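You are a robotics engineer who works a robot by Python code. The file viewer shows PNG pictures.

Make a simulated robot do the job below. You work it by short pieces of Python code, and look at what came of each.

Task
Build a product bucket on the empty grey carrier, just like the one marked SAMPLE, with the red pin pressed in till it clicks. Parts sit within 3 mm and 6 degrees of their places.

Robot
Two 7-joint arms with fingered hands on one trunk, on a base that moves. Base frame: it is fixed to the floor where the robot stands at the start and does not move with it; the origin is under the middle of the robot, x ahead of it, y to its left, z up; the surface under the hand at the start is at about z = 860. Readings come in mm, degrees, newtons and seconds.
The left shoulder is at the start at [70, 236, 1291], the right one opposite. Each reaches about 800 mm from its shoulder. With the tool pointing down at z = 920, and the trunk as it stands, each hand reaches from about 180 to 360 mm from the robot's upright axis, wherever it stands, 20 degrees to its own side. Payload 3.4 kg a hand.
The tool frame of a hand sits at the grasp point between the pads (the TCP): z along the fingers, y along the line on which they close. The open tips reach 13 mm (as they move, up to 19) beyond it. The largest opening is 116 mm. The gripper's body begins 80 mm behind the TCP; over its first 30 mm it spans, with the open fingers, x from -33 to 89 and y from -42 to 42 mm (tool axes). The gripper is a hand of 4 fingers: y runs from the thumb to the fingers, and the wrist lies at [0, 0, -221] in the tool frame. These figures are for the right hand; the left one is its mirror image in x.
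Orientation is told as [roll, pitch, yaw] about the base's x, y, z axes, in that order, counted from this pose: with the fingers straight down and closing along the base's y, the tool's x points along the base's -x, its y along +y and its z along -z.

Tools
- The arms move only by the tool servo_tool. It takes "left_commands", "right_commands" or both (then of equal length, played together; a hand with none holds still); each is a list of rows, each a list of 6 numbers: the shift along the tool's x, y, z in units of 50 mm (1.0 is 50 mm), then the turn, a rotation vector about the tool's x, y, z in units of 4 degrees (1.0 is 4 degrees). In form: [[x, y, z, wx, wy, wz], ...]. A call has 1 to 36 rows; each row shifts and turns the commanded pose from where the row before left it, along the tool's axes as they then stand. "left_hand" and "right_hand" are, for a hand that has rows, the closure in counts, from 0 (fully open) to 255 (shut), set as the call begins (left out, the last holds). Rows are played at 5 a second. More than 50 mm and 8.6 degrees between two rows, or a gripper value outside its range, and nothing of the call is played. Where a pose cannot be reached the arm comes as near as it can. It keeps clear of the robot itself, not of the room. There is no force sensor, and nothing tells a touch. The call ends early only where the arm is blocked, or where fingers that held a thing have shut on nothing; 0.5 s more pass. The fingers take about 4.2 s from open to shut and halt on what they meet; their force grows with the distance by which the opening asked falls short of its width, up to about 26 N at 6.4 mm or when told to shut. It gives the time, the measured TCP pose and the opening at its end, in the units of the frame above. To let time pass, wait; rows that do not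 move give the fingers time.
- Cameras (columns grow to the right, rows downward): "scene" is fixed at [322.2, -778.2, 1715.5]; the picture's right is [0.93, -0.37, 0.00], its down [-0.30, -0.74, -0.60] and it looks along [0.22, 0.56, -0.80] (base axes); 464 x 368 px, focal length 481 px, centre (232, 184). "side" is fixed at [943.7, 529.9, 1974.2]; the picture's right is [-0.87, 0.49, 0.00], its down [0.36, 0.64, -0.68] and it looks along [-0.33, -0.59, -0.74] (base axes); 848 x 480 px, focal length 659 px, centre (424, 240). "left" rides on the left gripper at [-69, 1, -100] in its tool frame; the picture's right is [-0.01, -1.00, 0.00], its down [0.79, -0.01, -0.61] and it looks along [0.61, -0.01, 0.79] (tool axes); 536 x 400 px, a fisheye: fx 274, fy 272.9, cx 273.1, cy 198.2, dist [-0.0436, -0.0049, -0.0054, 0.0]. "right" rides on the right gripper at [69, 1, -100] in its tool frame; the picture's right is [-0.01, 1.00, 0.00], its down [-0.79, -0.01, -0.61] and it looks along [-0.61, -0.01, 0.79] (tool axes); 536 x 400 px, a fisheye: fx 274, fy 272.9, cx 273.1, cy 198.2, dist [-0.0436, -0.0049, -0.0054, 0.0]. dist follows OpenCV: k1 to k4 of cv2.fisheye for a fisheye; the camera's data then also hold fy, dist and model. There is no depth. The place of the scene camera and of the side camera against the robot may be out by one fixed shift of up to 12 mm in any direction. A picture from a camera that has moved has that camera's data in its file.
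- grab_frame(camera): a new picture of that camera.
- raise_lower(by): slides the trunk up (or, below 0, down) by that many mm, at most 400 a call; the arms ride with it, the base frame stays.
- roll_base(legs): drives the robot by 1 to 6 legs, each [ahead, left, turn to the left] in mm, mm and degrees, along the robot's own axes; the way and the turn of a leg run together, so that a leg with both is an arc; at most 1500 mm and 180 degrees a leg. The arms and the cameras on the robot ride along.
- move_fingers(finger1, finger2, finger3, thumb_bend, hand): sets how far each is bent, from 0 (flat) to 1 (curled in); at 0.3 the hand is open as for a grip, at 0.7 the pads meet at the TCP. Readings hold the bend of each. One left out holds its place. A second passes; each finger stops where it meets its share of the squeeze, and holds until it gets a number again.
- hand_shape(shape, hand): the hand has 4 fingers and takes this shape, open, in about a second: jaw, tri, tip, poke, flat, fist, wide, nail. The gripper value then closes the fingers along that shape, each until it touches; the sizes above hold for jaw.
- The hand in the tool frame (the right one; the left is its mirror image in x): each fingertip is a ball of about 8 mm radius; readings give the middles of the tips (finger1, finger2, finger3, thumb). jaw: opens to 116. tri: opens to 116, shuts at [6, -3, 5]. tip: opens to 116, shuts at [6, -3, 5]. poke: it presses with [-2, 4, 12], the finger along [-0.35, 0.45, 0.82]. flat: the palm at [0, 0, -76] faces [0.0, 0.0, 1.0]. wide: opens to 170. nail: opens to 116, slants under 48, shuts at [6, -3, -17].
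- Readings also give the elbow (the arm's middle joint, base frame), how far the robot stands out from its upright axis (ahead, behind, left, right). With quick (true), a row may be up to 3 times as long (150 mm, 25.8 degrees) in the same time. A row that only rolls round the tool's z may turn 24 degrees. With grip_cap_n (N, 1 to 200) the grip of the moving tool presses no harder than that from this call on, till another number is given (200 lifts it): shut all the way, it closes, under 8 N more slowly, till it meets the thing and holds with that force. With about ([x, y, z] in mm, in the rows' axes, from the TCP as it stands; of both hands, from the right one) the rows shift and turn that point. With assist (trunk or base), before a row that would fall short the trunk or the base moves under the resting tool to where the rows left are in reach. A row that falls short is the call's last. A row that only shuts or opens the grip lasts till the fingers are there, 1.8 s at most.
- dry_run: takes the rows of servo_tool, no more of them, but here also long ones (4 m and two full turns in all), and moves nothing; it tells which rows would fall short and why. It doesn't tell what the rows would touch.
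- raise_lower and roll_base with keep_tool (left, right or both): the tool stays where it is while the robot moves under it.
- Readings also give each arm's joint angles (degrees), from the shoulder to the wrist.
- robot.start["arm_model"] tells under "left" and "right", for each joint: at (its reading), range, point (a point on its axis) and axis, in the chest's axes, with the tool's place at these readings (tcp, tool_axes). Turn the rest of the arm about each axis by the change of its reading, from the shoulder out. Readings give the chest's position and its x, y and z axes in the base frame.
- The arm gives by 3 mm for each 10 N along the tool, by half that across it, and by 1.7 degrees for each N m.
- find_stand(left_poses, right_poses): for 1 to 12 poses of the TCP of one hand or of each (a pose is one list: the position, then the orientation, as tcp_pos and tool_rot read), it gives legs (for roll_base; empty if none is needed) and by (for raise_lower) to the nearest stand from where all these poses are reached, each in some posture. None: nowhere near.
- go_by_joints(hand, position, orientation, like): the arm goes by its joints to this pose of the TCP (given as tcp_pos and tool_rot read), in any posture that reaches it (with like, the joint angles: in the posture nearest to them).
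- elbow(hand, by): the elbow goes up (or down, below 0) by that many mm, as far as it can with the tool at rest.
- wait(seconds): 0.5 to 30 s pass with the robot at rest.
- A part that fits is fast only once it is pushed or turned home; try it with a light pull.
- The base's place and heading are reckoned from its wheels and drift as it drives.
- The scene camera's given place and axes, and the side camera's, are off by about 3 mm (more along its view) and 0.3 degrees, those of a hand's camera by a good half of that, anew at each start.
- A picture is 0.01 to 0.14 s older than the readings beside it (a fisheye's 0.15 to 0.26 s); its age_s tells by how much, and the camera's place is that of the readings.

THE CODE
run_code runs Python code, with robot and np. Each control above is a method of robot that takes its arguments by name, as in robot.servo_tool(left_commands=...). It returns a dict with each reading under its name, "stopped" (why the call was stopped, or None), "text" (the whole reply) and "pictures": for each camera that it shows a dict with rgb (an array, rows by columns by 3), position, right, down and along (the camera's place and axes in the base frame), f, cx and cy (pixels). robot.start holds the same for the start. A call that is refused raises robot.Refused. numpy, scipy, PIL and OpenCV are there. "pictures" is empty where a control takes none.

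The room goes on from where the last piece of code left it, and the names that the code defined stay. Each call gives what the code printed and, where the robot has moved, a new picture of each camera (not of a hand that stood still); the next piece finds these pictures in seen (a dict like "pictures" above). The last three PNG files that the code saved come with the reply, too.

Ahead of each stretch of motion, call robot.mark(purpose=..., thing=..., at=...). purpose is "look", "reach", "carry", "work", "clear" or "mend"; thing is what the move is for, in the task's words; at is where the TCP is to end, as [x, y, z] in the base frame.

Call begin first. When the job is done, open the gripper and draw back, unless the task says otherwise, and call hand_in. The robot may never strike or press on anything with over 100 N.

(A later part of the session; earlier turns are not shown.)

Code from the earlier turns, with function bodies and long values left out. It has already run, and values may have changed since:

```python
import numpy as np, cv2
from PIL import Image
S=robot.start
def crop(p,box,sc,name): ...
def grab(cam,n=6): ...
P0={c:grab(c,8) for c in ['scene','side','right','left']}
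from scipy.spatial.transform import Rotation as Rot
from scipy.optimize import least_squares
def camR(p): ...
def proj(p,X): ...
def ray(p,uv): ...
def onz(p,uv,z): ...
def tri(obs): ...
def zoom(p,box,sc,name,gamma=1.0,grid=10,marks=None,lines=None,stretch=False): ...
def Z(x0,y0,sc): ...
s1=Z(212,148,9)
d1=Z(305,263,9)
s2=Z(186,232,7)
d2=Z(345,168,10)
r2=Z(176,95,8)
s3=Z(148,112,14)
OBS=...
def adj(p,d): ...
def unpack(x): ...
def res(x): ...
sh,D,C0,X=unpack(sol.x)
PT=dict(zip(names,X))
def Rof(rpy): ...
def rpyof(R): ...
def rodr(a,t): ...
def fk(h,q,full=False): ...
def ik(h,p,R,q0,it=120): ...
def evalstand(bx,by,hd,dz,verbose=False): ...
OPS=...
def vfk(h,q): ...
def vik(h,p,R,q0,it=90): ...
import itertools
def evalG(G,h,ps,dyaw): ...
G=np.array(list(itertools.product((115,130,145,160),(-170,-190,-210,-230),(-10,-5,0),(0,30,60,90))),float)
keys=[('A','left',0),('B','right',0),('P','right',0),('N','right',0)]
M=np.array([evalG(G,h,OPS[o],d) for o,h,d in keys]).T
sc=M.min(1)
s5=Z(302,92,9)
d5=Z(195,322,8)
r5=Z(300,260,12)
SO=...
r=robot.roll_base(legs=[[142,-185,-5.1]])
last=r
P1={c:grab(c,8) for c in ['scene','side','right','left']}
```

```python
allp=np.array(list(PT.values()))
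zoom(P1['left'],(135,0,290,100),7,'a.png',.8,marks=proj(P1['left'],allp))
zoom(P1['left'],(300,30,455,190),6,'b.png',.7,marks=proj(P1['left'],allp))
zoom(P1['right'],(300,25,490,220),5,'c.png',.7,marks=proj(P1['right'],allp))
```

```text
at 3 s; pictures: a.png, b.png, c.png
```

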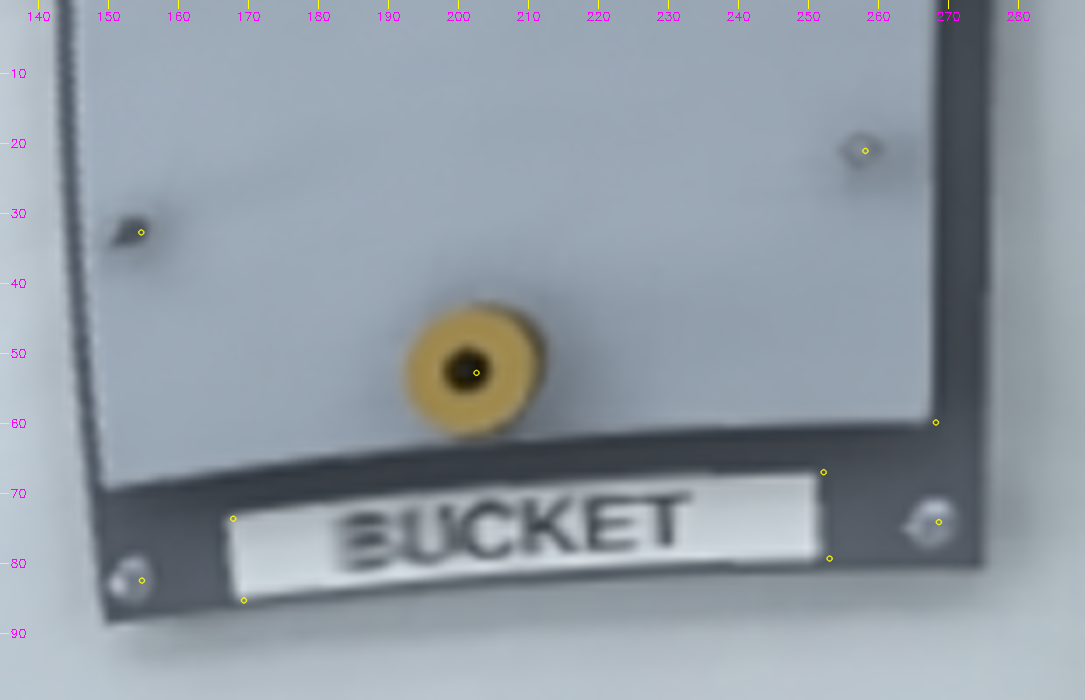

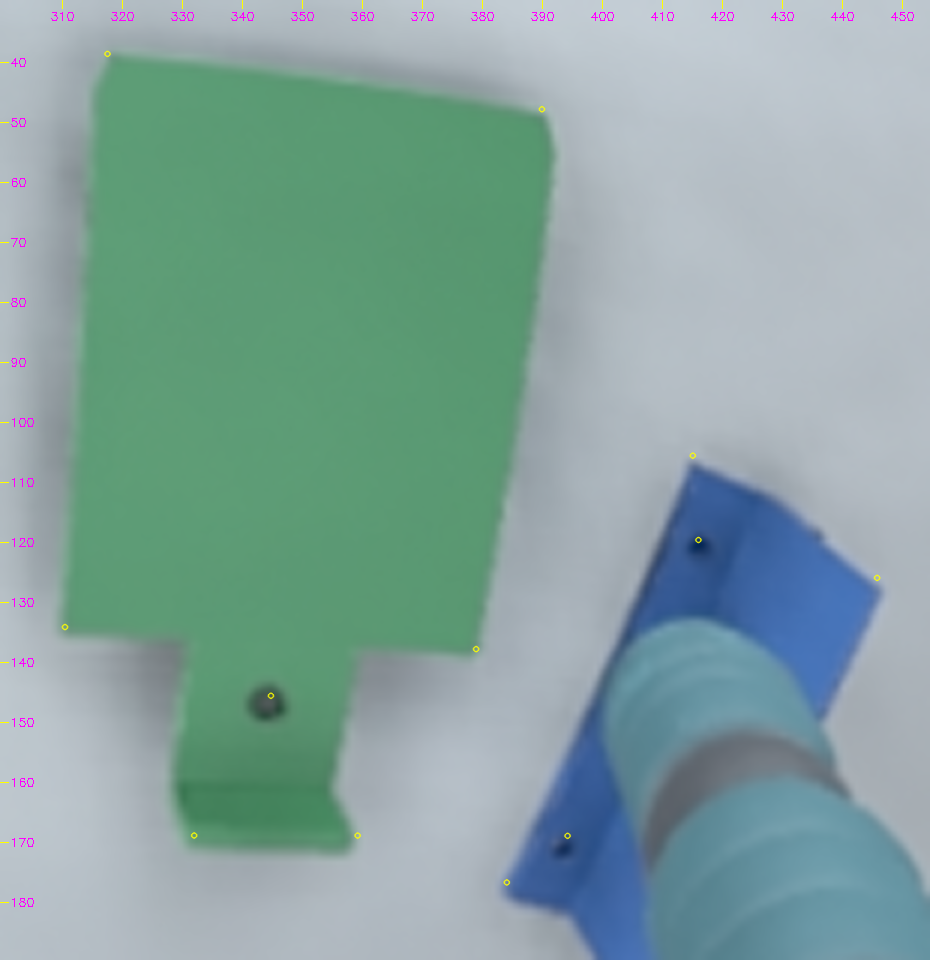

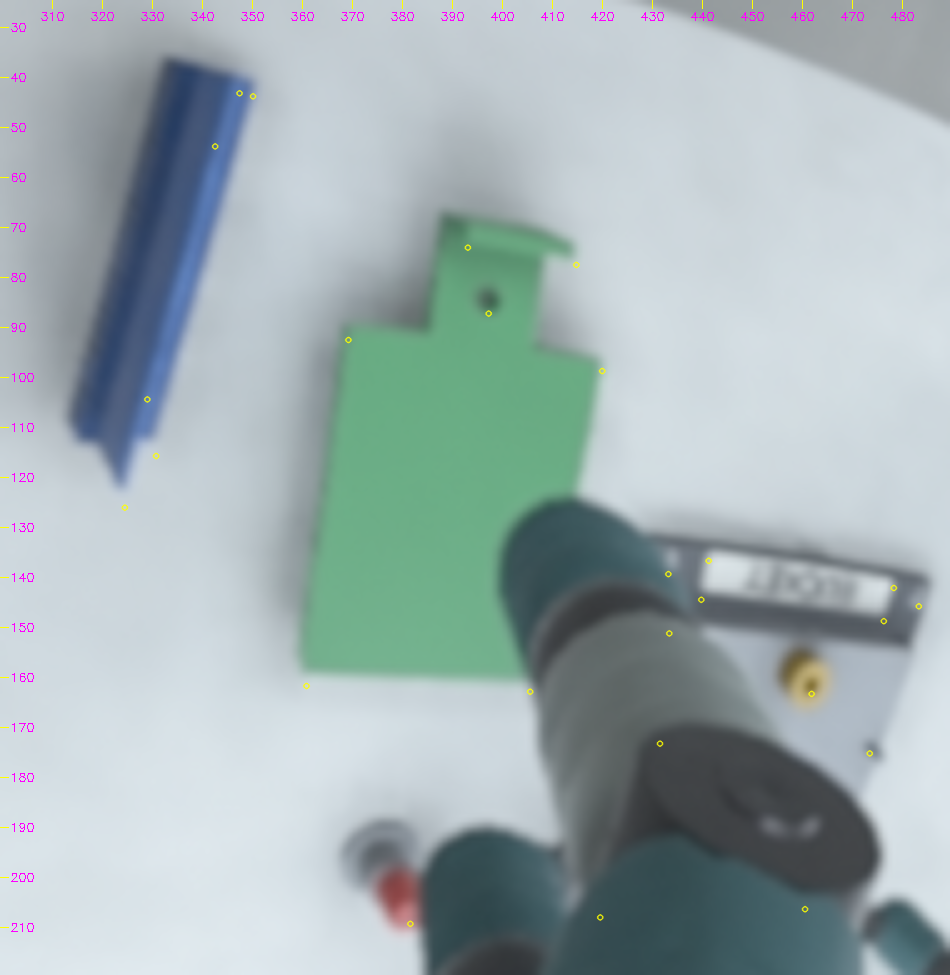

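```python
from scipy.spatial.transform import Slerp
from scipy.interpolate import PchipInterpolator
CMD={h:(np.array(last[h+'_tcp_pos'],float),Rof(last[h+'_tool_rot'])) for h in ('left','right')}
def meas(h,r=None):
    r=r or last; return np.array(r[h+'_tcp_pos'],float),Rof(r[h+'_tool_rot'])
def plan(h,wps,R1,n,start=None,ease=True,rotspan=(0,1)):
    p0,Ra=start or CMD[h]
    if R1 is None: R1=Ra
    R1=np.array(R1,float)
    if R1.shape==(3,): R1=Rof(R1)
    W=np.vstack([p0]+[np.array(w,float) for w in wps])
    d=np.r_[0,np.cumsum(np.linalg.norm(np.diff(W,axis=0),axis=1)+1e-6)]; d/=d[-1]
    f=PchipInterpolator(d,W)
    t=np.arange(1,n+1)/n; s=(t*t*(3-2*t))*.85+.15*t if ease else t
    sl=Slerp([0,1],Rot.from_matrix([Ra,R1]))
    return [(f(si),sl(np.clip((si-rotspan[0])/(rotspan[1]-rotspan[0]),0,1)).as_matrix()) for si in s]
def rows(h,poses,start=None):
    p,R=start or CMD[h]; out=[]
    for p1,R1 in poses:
        out.append([float(v) for v in np.r_[R.T@(p1-p)/50,np.degrees(Rot.from_matrix(R.T@R1).as_rotvec())/4]]); p,R=p1,R1
    return out
def brief(r,hs=('left','right')):
    print('t',r['time_s'],'stopped',r['stopped'],'chest',r['chest position'])
    for h in hs:
        print(h,r[h+'_tcp_pos'],r[h+'_tool_rot'],'cmd',np.round(CMD[h][0],1),np.round(rpyof(CMD[h][1]),1),'w',r[h+'_grip_width'],'q',r[h+'_joint angles'],'elbow',r[h+'_elbow'])
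        print('   tips',r[h+'_fingertips'],r[h+'_bend'])
def play(left=None,right=None,dry=False,**kw):
    global last
    a={}
    if left: a['left_commands']=rows('left',left)
    if right: a['right_commands']=rows('right',right)
    if dry:
        r=robot.dry_run(**a); print(r['text']); print({k:(round(np.linalg.norm(np.array(v)[:,:3],axis=1).max()*50,1),round(np.linalg.norm(np.array(v)[:,3:],axis=1).max()*4,1)) for k,v in a.items()}); return r
    r=robot.servo_tool(**a,**kw); last=r
    for h,ps in (('left',left),('right',right)):
        if ps: CMD[h]=ps[-1] if not r['stopped'] else meas(h,r)
    if r['stopped']: print(r['text'])
    brief(r,[h for h,ps in (('left',left),('right',right)) if ps]); return r
pl=plan('left',[[500,-60,1030],[495,-13,962]],[0,0,-1.6],15)
pr=plan('right',[[413,-508,962]],[0,0,-16.3],15)
play(pl,pr,dry=True);
```

```text
every row is in reach
left fingertips at the last pose, as now bent (base frame): [[516.0, 52.0, 957.0], [478.0, 53.0, 957.0], [474.0, -79.0, 957.0], [512.0, -80.0, 957.0]]
right fingertips at the last pose, as now bent (base frame): [[412.0, -438.0, 957.0], [448.0, -449.0, 958.0], [411.0, -575.0, 957.0], [375.0, -565.0, 957.0]]
{'left_commands': (np.float64(31.6), np.float64(0.3)), 'right_commands': (np.float64(23.4), np.float64(1.0))}
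at 3 s; pictures: scene, side
```

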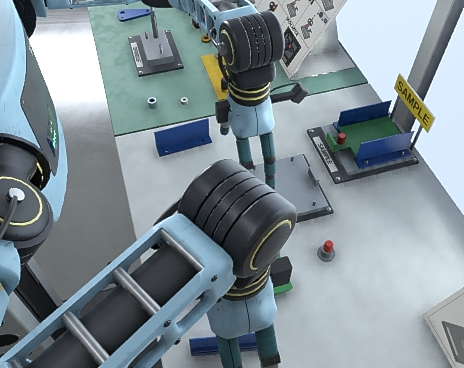

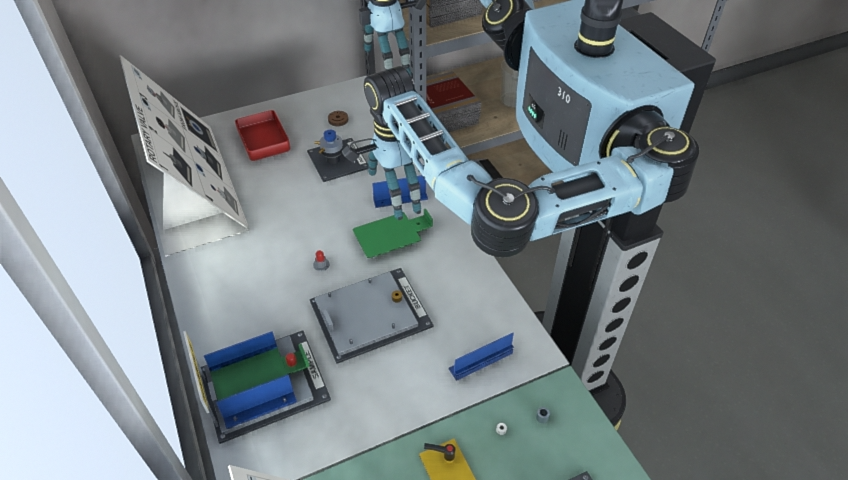

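```python
robot.mark(purpose="reach",thing="the two blue side walls",at=[495,-13,962])
play(pl,pr,left_hand=150,right_hand=150)
P2={c:grab(c,8) for c in ['scene','side','right','left']}; R2=last
```

```text
t 6.7 stopped None chest [136.1, -196.6, 1290.6]
left [494.6, -13.6, 961.9] [0.1, 0.2, -2.1] cmd [495. -13. 962.] [ 0.   0.  -1.6] w 47.5 q [67.6, 66.7, -89.1, 131.3, -109.9, 81.3, -20.6] elbow [370.9, 259.5, 1238.4]
   tips [[-18.6, 32.0, 4.8], [18.4, 31.1, 5.1], [19.2, -31.8, 4.4], [-18.9, -32.1, 5.0]] [0.54, 0.54, 0.54, 0.53]
right [412.3, -506.2, 961.7] [-0.2, -0.1, -16.1] cmd [ 413. -508.  962.] [  0.    0.  -16.3] w 47.4 q [23.4, 84.1, -46.8, 138.4, -111.6, 79.0, 154.9] elbow [192.0, -709.2, 1254.0]
   tips [[19.6, 31.9, 3.7], [-19.0, 32.9, 3.4], [-18.7, -32.1, 4.2], [18.7, -32.1, 4.6]] [0.54, 0.54, 0.54, 0.54]
at 7 s; pictures: scene, right, left, side
```

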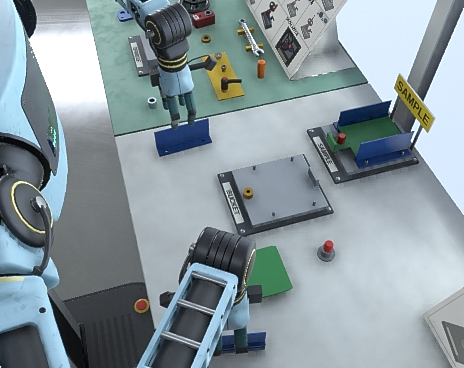

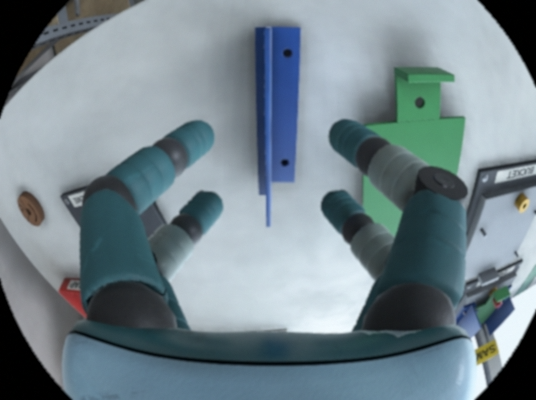

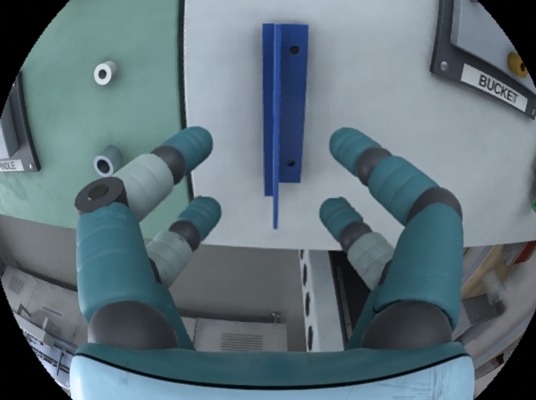

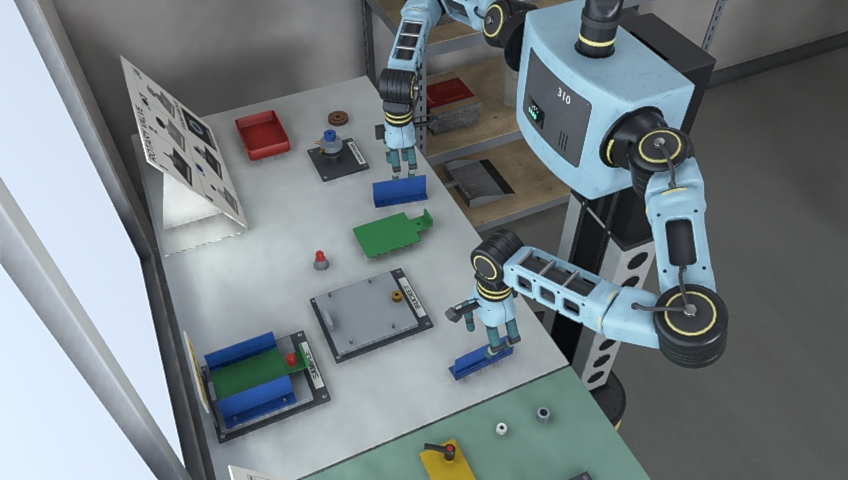

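```python
a=zoom(P2['left'],(250,15,320,75),8,None,.6);b=zoom(P2['left'],(250,150,320,235),8,None,.6)
c=zoom(P2['right'],(243,17,313,77),8,None,.6);d=zoom(P2['right'],(243,150,313,235),8,None,.6)
Image.fromarray(np.hstack([np.vstack([a,b]),np.vstack([c,d])])).save('a.png')
zoom(P2['left'],(420,0,536,130),8,'b.png',.7)
zoom(P2['right'],(360,55,536,275),5,'c.png',.7)
```

```text
at 7 s; pictures: a.png, b.png, c.png
```

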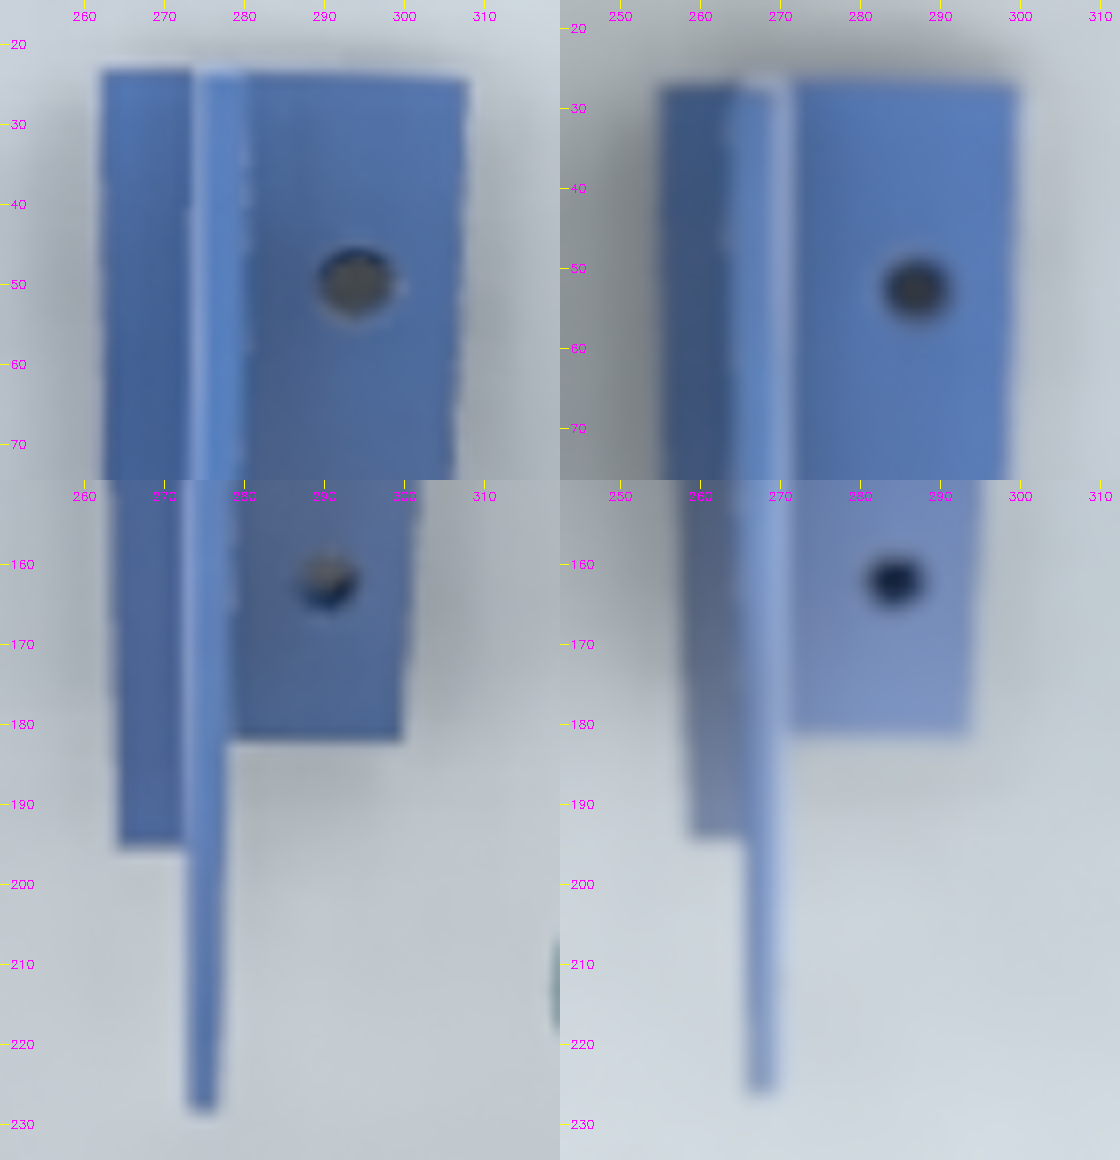

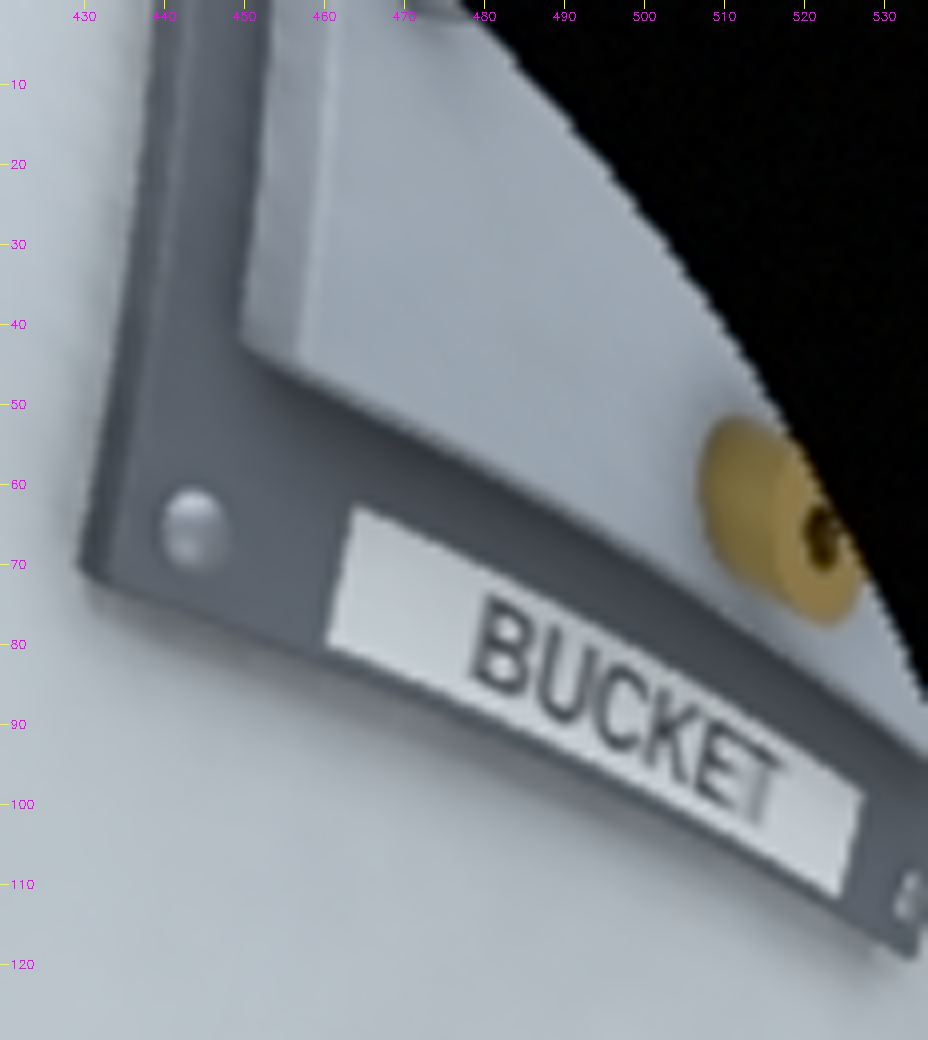

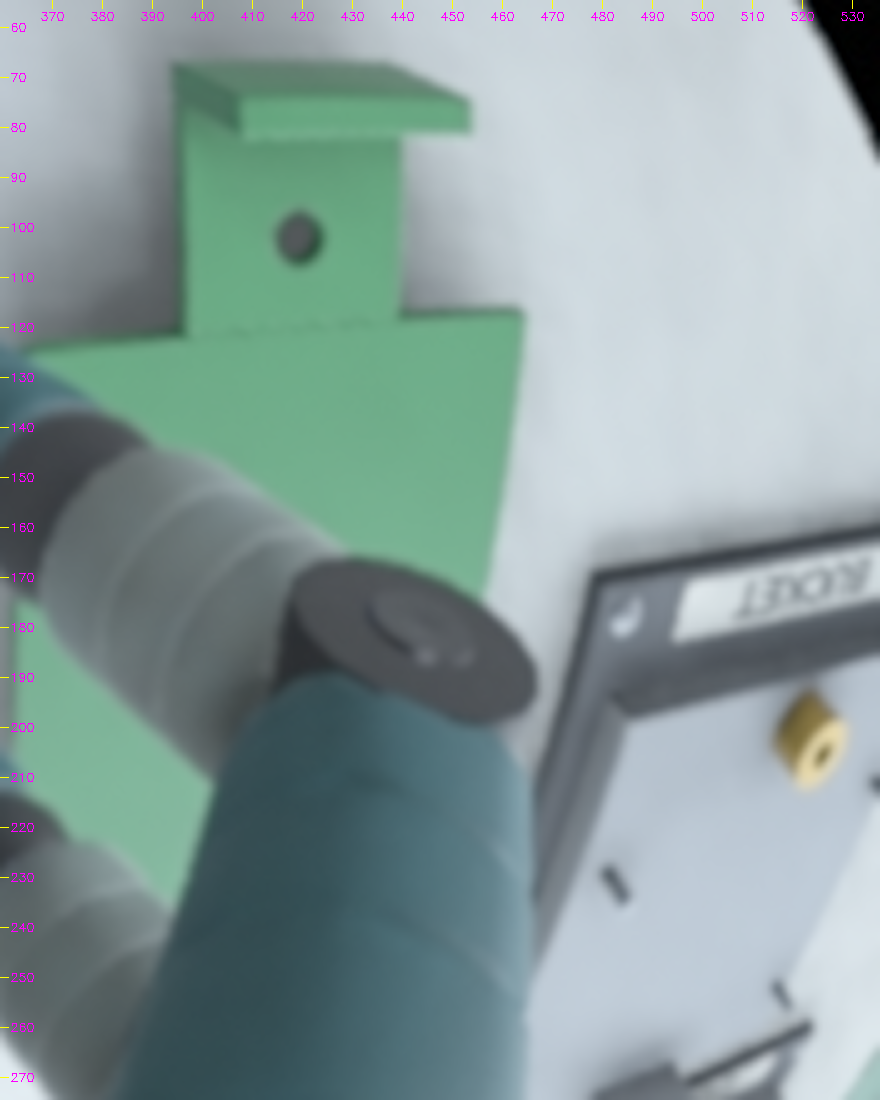

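```python
PICS={'scene':P0['scene'],'side':P0['side'],'right':P0['right'],'left':P0['left'],'l1':P1['left'],'r1':P1['right'],'l2':P2['left'],'r2':P2['right']}
OB={n:dict(o) for n,o in OBS.items()}
def add(pic,**kw):
    for n,uv in kw.items(): OB.setdefault(n,{})[pic]=np.array(uv,float)
z=Z(135,0,7); add('l1',bush=z(467,370),scrFL=z(132,580),scrFR=z(932,523),labBL=z(226,516),labFL=z(236,603),labBR=z(817,472),labFR=z(822,560),carFR=z(932,421),carFL=z(103,490),pegFR=z(861,150))
z=Z(300,30,6); add('l1',plHole=z(266,703),plFL=z(60,636),plFR=z(475,658),plBL=z(110,55),plBR=z(544,114),BholeB=z(698,546),BholeF=z(563,847),BfootB=z(692,462),BtopB=z(882,589))
z=Z(300,25,5); add('r1',plHole=z(487,300),plFR=z(343,327),plFL=z(601,359),plBR=z(303,671),bush=z(811,684),labFR=z(703,552),labBR=z(701,590),labFL=z(893,578),labBL=z(886,614),BtopB=z(122,491))
z=Z(250,15,8); add('l2',AholeB=z(356,286),AfootB=z(470,79),AtopB=z(219,66))
z=Z(250,150,8); add('l2',AholeF=z(328,103),AfootF=z(404,263),AtopF=z(203,634))
z=Z(243,17,8); add('r2',BholeF=z(917-560,290),BfootF=z(1021-560,83),BtopF=z(767-560,80))
z=Z(243,150,8); add('r2',BholeB=z(894-560,101),BfootB=z(972-560,260),BtopB=z(762-560,618))
z=Z(420,0,8); add('l2',labBL=z(353,506),labFL=z(327,646),labBR=z(864,794),labFR=z(839,899),bush=z(822,538),scrFL=z(195,530),carFL=z(298,367))
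z=Z(360,55,5); add('r2',plHole=z(299,238),plFL=z(525,314),labFR=z(689,579),labBR=z(672,642),scrFR=z(625,615),bush=z(823,754),carFR=z(629,720))
add('scene',AholeB=s3(773,402),carFL=s1(177,207)); add('side',carFL=d1(1021,537))
for n in ['SpinTop','SscrFL','SscrFR','SlabFR','SlabBL']: OB[n]=dict(SO[n])
def adjc(p,d):
    Rc=camR(p).T
    return adj(p,np.r_[Rc@d[:3],Rc@d[3:6]])
def drift(p,d):
    c=np.array([134,-195,0.]); R=Rot.from_euler('z',d[2],degrees=True).as_matrix()
    pos=np.array(p['position']); return adj(p,np.r_[R@(pos-c)+c+[d[0],d[1],0]-pos,0,0,d[2]])
def BA(extra=None):
    global HE,CC,PT
    pn=list(PICS); names=[n for n in OB if len(OB[n])>1]
    X0=np.array([tri([(PICS[c],uv) for c,uv in OB[n].items()])[0] for n in names]); NP=18+6*len(pn)
    def un(x):
        sh=x[:3]; dr=x[3:6]; he={'l':x[6:12],'r':x[12:18]}; D=x[18:NP].reshape(-1,6); C={}
        for c,d in zip(pn,D):
            if c in('scene','side'): C[c]=drift(adj(PICS[c],d+np.r_[sh,0,0,0]),dr)
            else:
                C[c]=adj(adjc(PICS[c],he[c[0]]),d)
                if c in('left','right'): C[c]=drift(C[c],dr)
        return sh,dr,he,D,C,x[NP:].reshape(-1,3)
    idx={c:[i for i,n in enumerate(names) if c in OB[n]] for c in pn}; UV={c:np.array([OB[names[i]][c] for i in idx[c]]) for c in pn}
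    def res(x):
        sh,dr,he,D,C,X=un(x); r=[sh/6,dr/[3,3,.3]]+[v/[1.5,1.5,2,.17,.17,.17] for v in he.values()]
        for c,d in zip(pn,D):
            r.append(d/([3,3,3,.3,.3,.3] if c in('scene','side') else [.5,.5,.5,.1,.1,.1]))
            r.append(((proj(C[c],X[idx[c]])-UV[c])/.3).ravel())
        if extra: r.append(extra(dict(zip(names,X))))
        return np.concatenate(r)
    s=least_squares(res,np.r_[np.zeros(NP),X0.ravel()],loss='soft_l1',f_scale=1.5)
    sh,dr,HE,D,CC,X=un(s.x); print('cost',s.cost,'sh',sh,'drift',dr,HE); 
    for c,d in zip(pn,D): print(c,d)
    for n,x in zip(names,X):
        PT[n]=x; print(n,x,{c:np.round(proj(CC[c],x)[0]-uv,1).tolist() for c,uv in OB[n].items() if np.abs(proj(CC[c],x)[0]-uv).max()>.5})
BA()
def seg(a,b):
    d=PT[b]-PT[a]; print(a,b,'mid',(PT[a]+PT[b])/2,'len %.2f'%np.linalg.norm(d),'yaw %.2f'%np.degrees(np.arctan2(d[1],d[0])))
for a,b in [('AholeF','AholeB'),('AtopF','AtopB'),('AfootF','AfootB'),('BholeF','BholeB'),('BtopF','BtopB'),('BfootF','BfootB'),('pegFL','pegBL'),('pegFR','pegBR'),('pegFR','pegFL'),('carFR','carFL'),('labFR','labFL'),('plFR','plFL')]: seg(a,b)
```

```text
cost 77.5867317632793 sh [-7.17  2.46  3.07] drift [-0.67  0.03 -0.2 ] {'l': array([ 1.93,  0.63,  3.65, -0.05,  0.11, -0.05]), 'r': array([ 0.97,  1.84,  0.84, -0.06,  0.08, -0.08])}
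scene [-0.84  2.76  0.55  0.03 -0.11 -0.07]
side [-0.58 -1.91  0.18  0.18 -0.18 -0.15]
right [ 0.34  0.05  0.35 -0.01 -0.08  0.05]
left [-0.32 -0.06  0.27 -0.09  0.1  -0.08]
l1 [-0.11 -0.09  0.11 -0.   -0.01  0.08]
r1 [ 0.05 -0.04  0.09 -0.02 -0.02 -0.06]
l2 [ 0.26 -0.01 -0.52  0.06 -0.06  0.04]
r2 [-0.17  0.14 -0.4   0.06  0.06  0.05]
bush [ 570.93 -227.21  895.94] {}
scrFL [ 542.66 -148.16  871.17] {}
scrFR [ 528.83 -299.1   870.52] {}
labFR [ 523.86 -278.84  870.04] {'left': [0.0, 0.6], 'r1': [1.0, -0.2], 'r2': [-0.7, 0.2]}
labBR [ 540.59 -279.83  870.81] {}
labFL [ 533.81 -168.38  870.93] {}
labBL [ 550.53 -169.59  870.93] {'r1': [-0.6, -0.3]}
carFR [ 549.49 -300.79  881.53] {}
pegFL [ 612.03 -166.5   882.77] {}
pegBL [ 701.3  -175.29  882.57] {}
pegFR [ 600.11 -293.76  882.43] {}
pegBR [ 689.96 -302.4   883.12] {}
plHole [ 425.58 -394.25  881.72] {}
plFL [ 444.9  -346.85  881.08] {'right': [0.1, 0.7], 'left': [0.6, 0.0], 'r2': [0.0, -0.9]}
plFR [ 435.85 -444.7   881.44] {'right': [-0.6, 0.6]}
plBL [ 573.4  -361.14  881.12] {'right': [-0.6, 0.1]}
plBR [ 565.14 -453.65  880.93] {}
BholeF [ 373.22 -483.16  867.55] {}
BholeB [ 459.38 -509.3   867.43] {}
BtopF [ 350.17 -488.76  923.96] {'scene': [-0.2, -0.6]}
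BtopB [ 474.09 -526.9   924.15] {}
BfootF [ 356.73 -468.89  863.51] {}
BfootB [ 481.31 -506.26  865.73] {'side': [-0.5, -0.1], 'left': [1.0, -0.2], 'l1': [0.6, -0.0], 'r2': [0.2, -0.7]}
AholeF [449.64 -27.93 868.38] {}
AtopF [430.34 -14.85 924.54] {}
AtopB [559.65 -18.31 923.86] {}
AfootF [429.62 -36.34 867.61] {}
AfootB [558.97 -39.96 865.67] {}
pinTop [ 665.64 -406.09  901.38] {}
carFL [ 563.24 -151.48  882.15] {}
AholeB [539.5  -30.08 867.9 ] {}
SpinTop [ 821.71 -178.98  920.04] {}
SscrFL [ 793.21 -100.67  871.07] {}
SscrFR [ 779.64 -252.36  870.88] {}
SlabFR [ 774.73 -231.89  870.07] {}
SlabBL [ 800.82 -121.59  870.4 ] {}
AholeF AholeB mid [494.57 -29.   868.14] len 89.89 yaw -1.37
AtopF AtopB mid [494.99 -16.58 924.2 ] len 129.36 yaw -1.53
AfootF AfootB mid [494.3  -38.15 866.64] len 129.42 yaw -1.60
BholeF BholeB mid [ 416.3  -496.23  867.49] len 90.03 yaw -16.87
BtopF BtopB mid [ 412.13 -507.83  924.05] len 129.66 yaw -17.11
BfootF BfootB mid [ 419.02 -487.58  864.62] len 130.08 yaw -16.70
pegFL pegBL mid [ 656.67 -170.89  882.67] len 89.71 yaw -5.62
pegFR pegBR mid [ 645.03 -298.08  882.77] len 90.26 yaw -5.49
pegFR pegFL mid [ 606.07 -230.13  882.6 ] len 127.82 yaw 84.65
carFR carFL mid [ 556.36 -226.14  881.84] len 149.94 yaw 84.74
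labFR labFL mid [ 528.83 -223.61  870.49] len 110.91 yaw 84.85
plFR plFL mid [ 440.37 -395.78  881.26] len 98.27 yaw 84.71
at 7 s; pictures: none, as the robot has not moved
```

```python
def ball(p,c,r=8,n=40):
    o=np.array(p['position']); d=c-o; D=np.linalg.norm(d); d/=D; a=np.cross(d,[0,0,1.]); a/=np.linalg.norm(a); b=np.cross(d,a); al=np.arcsin(r/D); t=np.linspace(0,2*np.pi,n)
    return proj(p,o+100*(np.cos(al)*d+np.sin(al)*(np.outer(np.cos(t),a)+np.outer(np.sin(t),b))))
def tipview(p,r,h,he=None,sc=5):
    x,R=meas(h,r); q=adjc(p,he) if he is not None else p; out=[]
    for t in r[h+'_fingertips']:
        c=x+R@np.array(t); u,v=np.round(proj(p,c)[0]).astype(int)
        out.append(zoom(p,(u-28,v-28,u+28,v+28),sc,None,.8,grid=0,lines=[ball(q,c)]))
    return np.hstack(out)
Image.fromarray(np.vstack([tipview(P0['left'],S,'left',HE['l']),tipview(P2['left'],R2,'left',HE['l']),tipview(P0['right'],S,'right',HE['r']),tipview(P2['right'],R2,'right',HE['r'])])).save('a.png')
for h in ('left','right'):
    for p,r in ((P0[h],S),(P2[h],R2)):
        x,R=meas(h,r); print(h,R.T@(p['position']-x),np.round(camR(p)@R,4).tolist())
```

```text
left [-68.8    0.47 -99.3 ] [[-0.0096, -1.0, -0.0011], [0.7948, -0.007, -0.6068], [0.6068, -0.0067, 0.7948]]
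left [ -66.76    1.23 -100.33] [[-0.0122, -0.9999, 0.001], [0.7967, -0.0104, -0.6042], [0.6042, -0.0065, 0.7968]]
right [ 68.77   1.19 -98.68] [[-0.0099, 1.0, 0.0011], [-0.7945, -0.0072, -0.6072], [-0.6072, -0.0069, 0.7945]]
right [  68.21    0.73 -100.82] [[-0.0108, 0.9999, -0.0006], [-0.7934, -0.0089, -0.6086], [-0.6085, -0.0062, 0.7935]]
at 7 s; pictures: a.png
```

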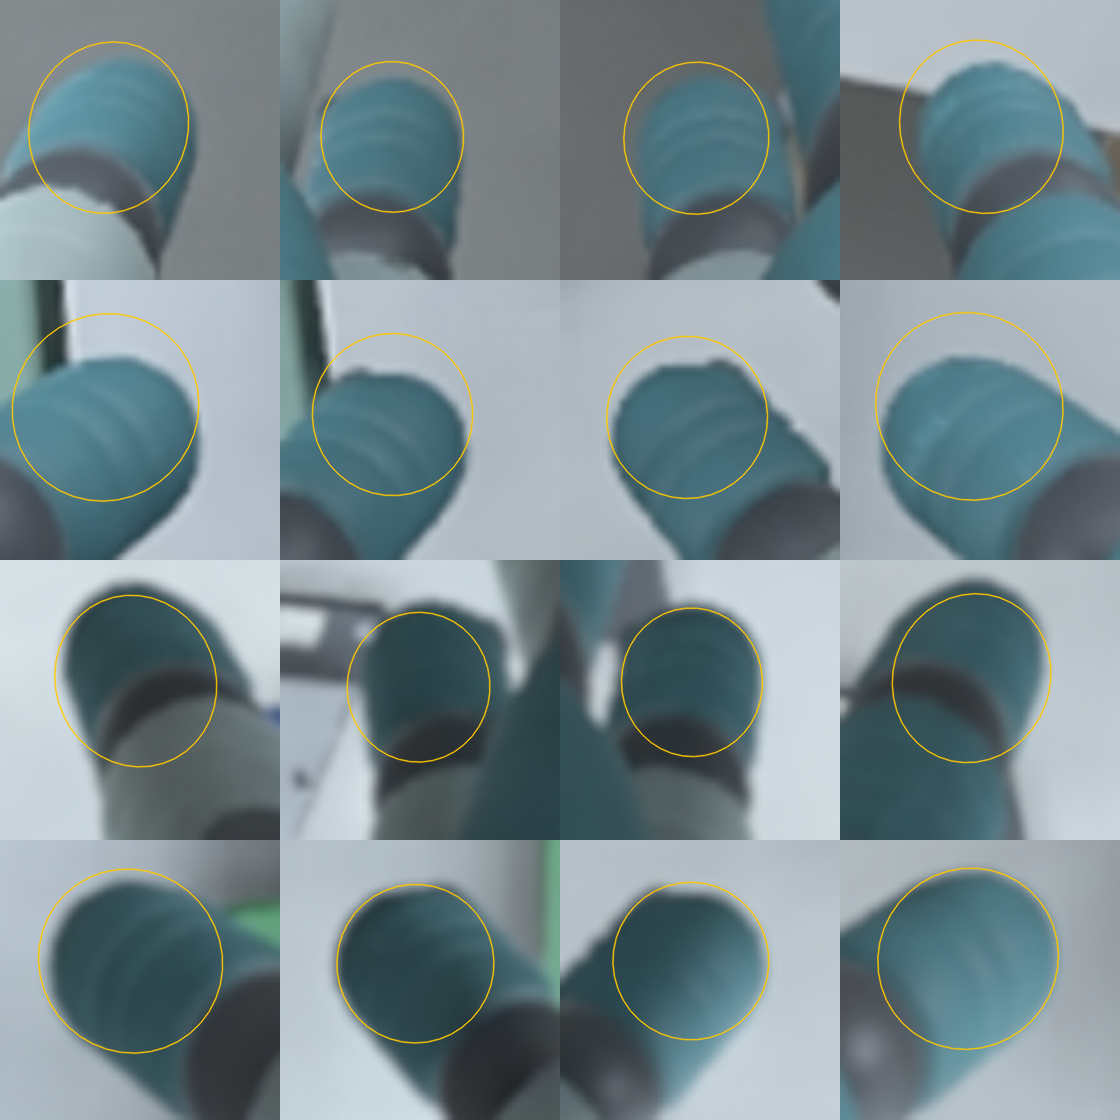

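```python
from scipy.ndimage import map_coordinates, gaussian_filter
def samp(p,uv):
    uv=np.asarray(uv); return np.stack([map_coordinates(p['avg'][...,k],[uv[...,1],uv[...,0]],order=1,mode='nearest') for k in range(3)],-1)
def edge1(p,uv,n,w=4):
    s=np.arange(-w,w+.01,.25); v=samp(p,uv+np.outer(s,n)); g=np.linalg.norm(gaussian_filter(v,(2.5,0),order=(1,0),mode='nearest'),axis=1); i=np.argmax(g)
    if i==0 or i==len(s)-1: return None,0
    den=g[i-1]-2*g[i]+g[i+1]; return uv+n*(s[i]+.25*.5*(g[i-1]-g[i+1])/den),g[i]
CT={}
for h,off in (('left',np.array([.8,1.8,0])),('right',np.array([0,-1.3,0]))):
    x,R=meas(h,S); q=adjc(P0[h],HE[h[0]]); Rc=camR(q)@R; pc=R.T@(q['position']-x)
    def tcam(o): 
        c=dict(P0[h]); c['position']=pc-Rc.T@o; c['right'],c['down'],c['along']=Rc; return c
    par=np.r_[off,7.8]
    for it in range(3):
        data=[]
        for p,r,op in ((P0[h],S,1),(P2[h],R2,0)):
            w=r[h+'_grip_width']/2+8
            for sx in (-1,1):
                for sy in (-1,1):
                    c=np.array([18.8*sx,w*sy,4.7]); cam=tcam(par[:3]); c2=proj(cam,c)[0]; inw=np.sign(272-c2[0])
                    d0=np.array([inw*(.45 if op else .85),-(.9 if op else .5)]); d0/=np.linalg.norm(d0)
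                    for b in ball(cam,c,par[3],50):
                        n=(b-c2)/np.linalg.norm(b-c2)
                        if n@d0>.6:
                            e,g=edge1(p,b,n,3.5)
                            if e is not None and g>1.5: data.append((c,e))
        def f(x):
            cam=tcam(x[:3]); out=[]
            for c,e in data:
                o,d=ray(cam,e); out.append(np.linalg.norm(np.cross(c-o,d))-x[3])
            return np.array(out)
        s=least_squares(f,par,loss='soft_l1',f_scale=.3); par=s.x
    CT[h]=tcam(par[:3]); print(h,par,np.std(s.fun),CT[h]['position'])
def truecam(p,h): return adjc(p,HE[h[0]])
def handpose(p,h,corrected=False):
    q=p if corrected else truecam(p,h); R=camR(q).T@camR(CT[h]); u,_,v=np.linalg.svd(R); R=u@v
    return q['position']-R@CT[h]['position'],R
for h in ('left','right'):
    for p in (P0[h],P1[h],P2[h]):
        x,R=handpose(p,h); print(h,x,rpyof(R))
    x,R=handpose(CC[h[0]+'2'],h,True); w='A' if h=='left' else 'B'
    for n in ('topF','topB','holeF','holeB'): print('  in tool',n,R.T@(PT[w+n]-x))
```

```text
left [ 1.13  1.43 -0.23  7.68] 0.22539121308517815 [-67.09  -0.35 -95.72]
right [ 0.62 -1.33 -1.07  7.45] 0.1302065610392864 [ 65.09   1.51 -99.08]
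left [ 403.82  -72.34 1112.96] [ 0.1  0.  -0. ]
left [ 528.6  -303.49 1113.82] [ 0.01  0.05 -5.42]
left [491.89 -13.84 963.77] [ 0.22  0.01 -1.95]
  in tool topF [61.87 -3.33 38.58]
  in tool topB [-67.48  -2.46  39.36]
  in tool holeF [ 42.19 -16.04  94.69]
  in tool holeB [-47.69 -15.19  95.24]
right [ 291.2  -373.16 1191.95] [0.1 0.1 0.1]
right [ 388.4  -592.98 1193.65] [ 0.14  0.1  -5.2 ]
right [ 411.45 -505.66  964.  ] [ -0.11  -0.2  -16.15]
  in tool topF [63.33 -0.93 39.42]
  in tool topB [-66.31  -3.21  39.53]
  in tool holeF [42.86 10.9  95.86]
  in tool holeB [-47.17   9.68  96.19]
at 7 s; pictures: none, as the robot has not moved
```

```python
def aim(h,cur,tp,tR):
    x,R=cur; tR=np.array(tR,float); tR=Rof(tR) if tR.shape==(3,) else tR
    return CMD[h][0]+np.array(tp)-x, tR@R.T@CMD[h][1]
cA=(PT['AtopF']+PT['AtopB'])/2; cB=(PT['BtopF']+PT['BtopB'])/2
tl=aim('left',handpose(CC['l2'],'left',True),cA-[0,0,15],[0,0,-1.5])
tr=aim('right',handpose(CC['r2'],'right',True),cB-[0,0,15],[0,0,-16.95])
print(tl[0],rpyof(tl[1]),tr[0],rpyof(tr[1]))
pl=plan('left',[tl[0]+[0,0,28],tl[0]],tl[1],6); pr=plan('right',[tr[0]+[0,0,28],tr[0]],tr[1],6)
robot.mark(purpose="reach",thing="the two blue side walls",at=[float(v) for v in tl[0]])
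play(pl,pr,left_hand=218,right_hand=218)
P3={c:grab(c,8) for c in ['right','left']}; R3=last
for h in P3:
    x,R=handpose(P3[h],h); print(h,x,rpyof(R))
a=zoom(P3['left'],(225,5,335,305),4,None,.7);b=zoom(P3['right'],(220,5,330,305),4,None,.7)
Image.fromarray(np.hstack([a,b])).save('a.png')
```

```text
[497.74 -15.79 908.02] [-0.29  0.04 -1.18] [ 413.93 -510.47  907.53] [  0.06   0.13 -17.15]
t 8.4 stopped None chest [135.7, -196.3, 1290.6]
left [497.3, -15.5, 908.6] [0.0, 0.1, -1.5] cmd [497.7 -15.8 908. ] [-0.3  0.  -1.2] w 18.7 q [62.0, 62.9, -92.5, 125.0, -116.8, 75.5, -20.3] elbow [377.2, 251.7, 1220.5]
   tips [[-19.1, 15.8, 3.7], [19.4, 15.9, 4.3], [19.2, -15.8, 3.8], [-18.9, -16.8, 4.2]] [0.64, 0.64, 0.64, 0.64]
right [413.1, -506.1, 908.4] [0.3, 0.1, -17.2] cmd [ 413.9 -510.5  907.5] [  0.1   0.1 -17.2] w 16.7 q [18.6, 79.1, -51.2, 132.0, -120.0, 74.1, 154.5] elbow [197.8, -702.8, 1226.0]
   tips [[18.9, 16.6, 5.4], [-19.7, 16.8, 5.5], [-19.0, -16.7, 4.6], [18.8, -16.9, 5.5]] [0.64, 0.64, 0.64, 0.64]
right [ 411.25 -506.69  908.77] [  0.32   0.16 -17.06]
left [494.77 -17.35 909.13] [ 0.15  0.14 -1.55]
at 8 s; pictures: scene, right, left, side, a.png
```

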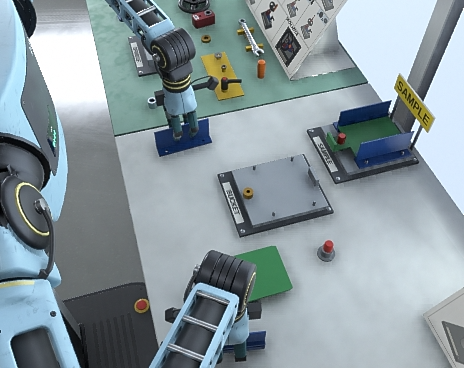

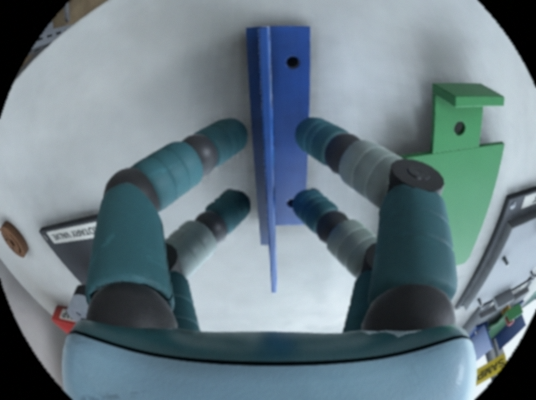

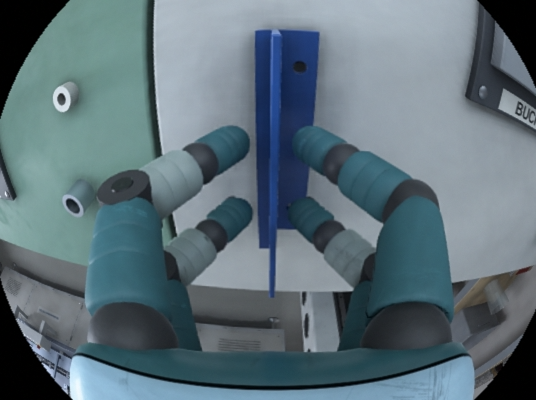

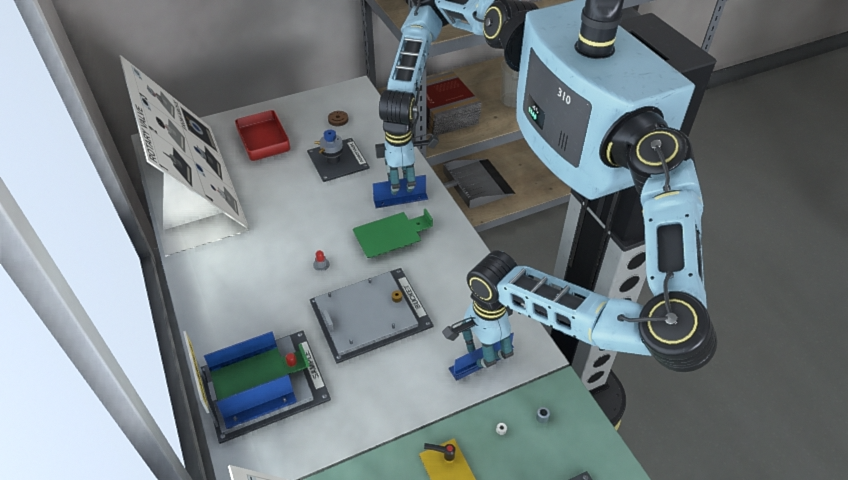

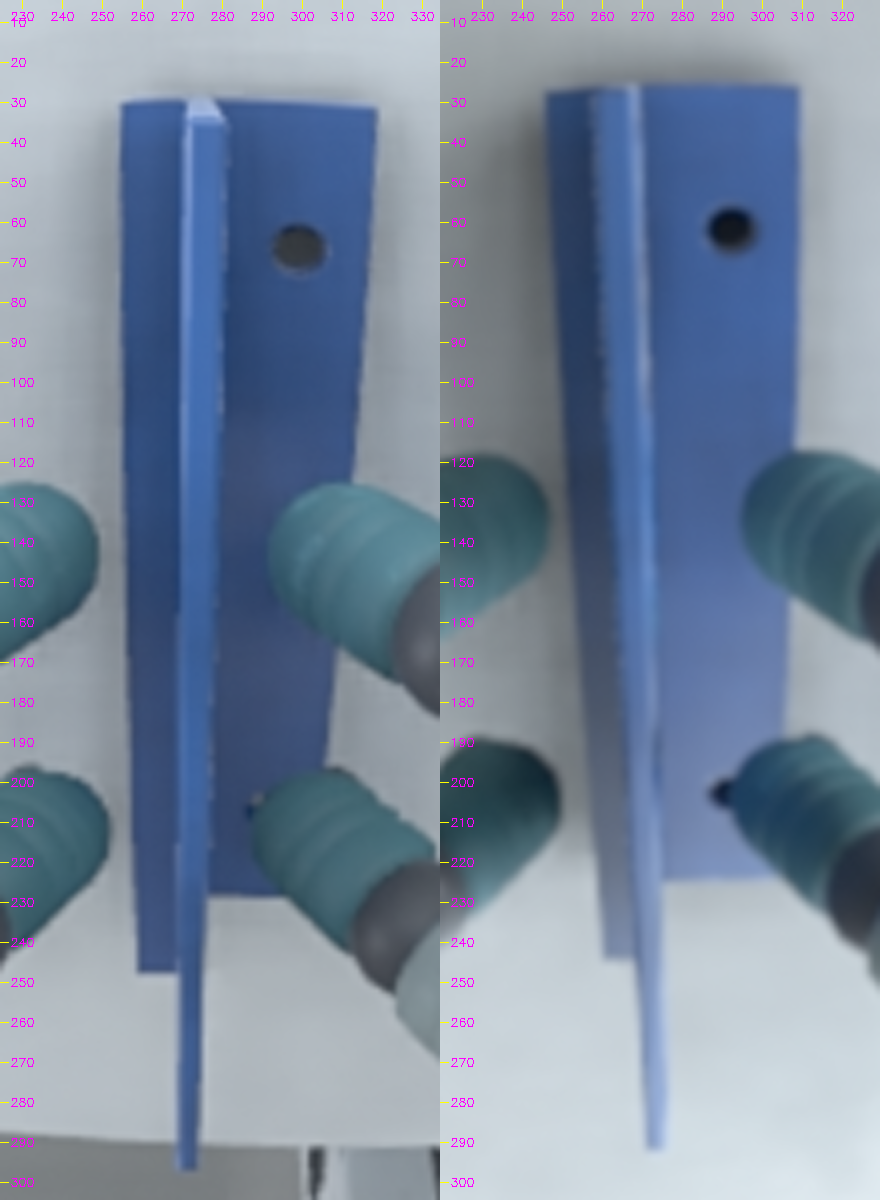

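```python
pl=plan('left',[CMD['left'][0]+[0,-.3,0]],None,1); pr=plan('right',[CMD['right'][0]+[0,-.6,0]],None,1)
play(pl,pr,left_hand=255,right_hand=255)
P4={c:grab(c,8) for c in ['right','left']}; R4=last
for h in P4:
    x,R=handpose(P4[h],h); print(h,x,rpyof(R))
a=zoom(P4['left'],(225,5,335,305),4,None,.7);b=zoom(P4['right'],(220,5,330,305),4,None,.7)
Image.fromarray(np.hstack([a,b])).save('a.png')
```

```text
t 10.2 stopped None chest [136.2, -196.7, 1290.6]
left [497.6, -15.9, 908.2] [0.0, 0.2, -1.5] cmd [497.7 -16.1 908. ] [-0.3  0.  -1.2] w 1.8 q [62.0, 62.9, -92.5, 125.0, -116.9, 75.5, -20.3] elbow [378.8, 252.1, 1215.7]
   tips [[-18.4, 6.4, 4.4], [19.2, 6.0, 3.7], [19.3, -5.3, 2.8], [-19.0, -5.7, 2.9]] [0.71, 0.71, 0.71, 0.73]
right [411.8, -509.0, 907.6] [0.3, 0.1, -17.1] cmd [ 413.9 -511.1  907.5] [  0.1   0.1 -17.2] w 0.0 q [18.6, 79.3, -51.2, 132.0, -119.9, 73.9, 154.4] elbow [197.2, -704.2, 1226.9]
   tips [[19.9, 6.7, 4.1], [-18.6, 7.5, 4.0], [-19.2, -6.5, 4.8], [18.9, -5.7, 3.3]] [0.71, 0.71, 0.71, 0.72]
right [ 411.29 -507.19  909.44] [  0.37   0.19 -17.14]
left [495.   -17.74 908.77] [ 0.17  0.18 -1.54]
at 10 s; pictures: scene, right, left, side, a.png
```

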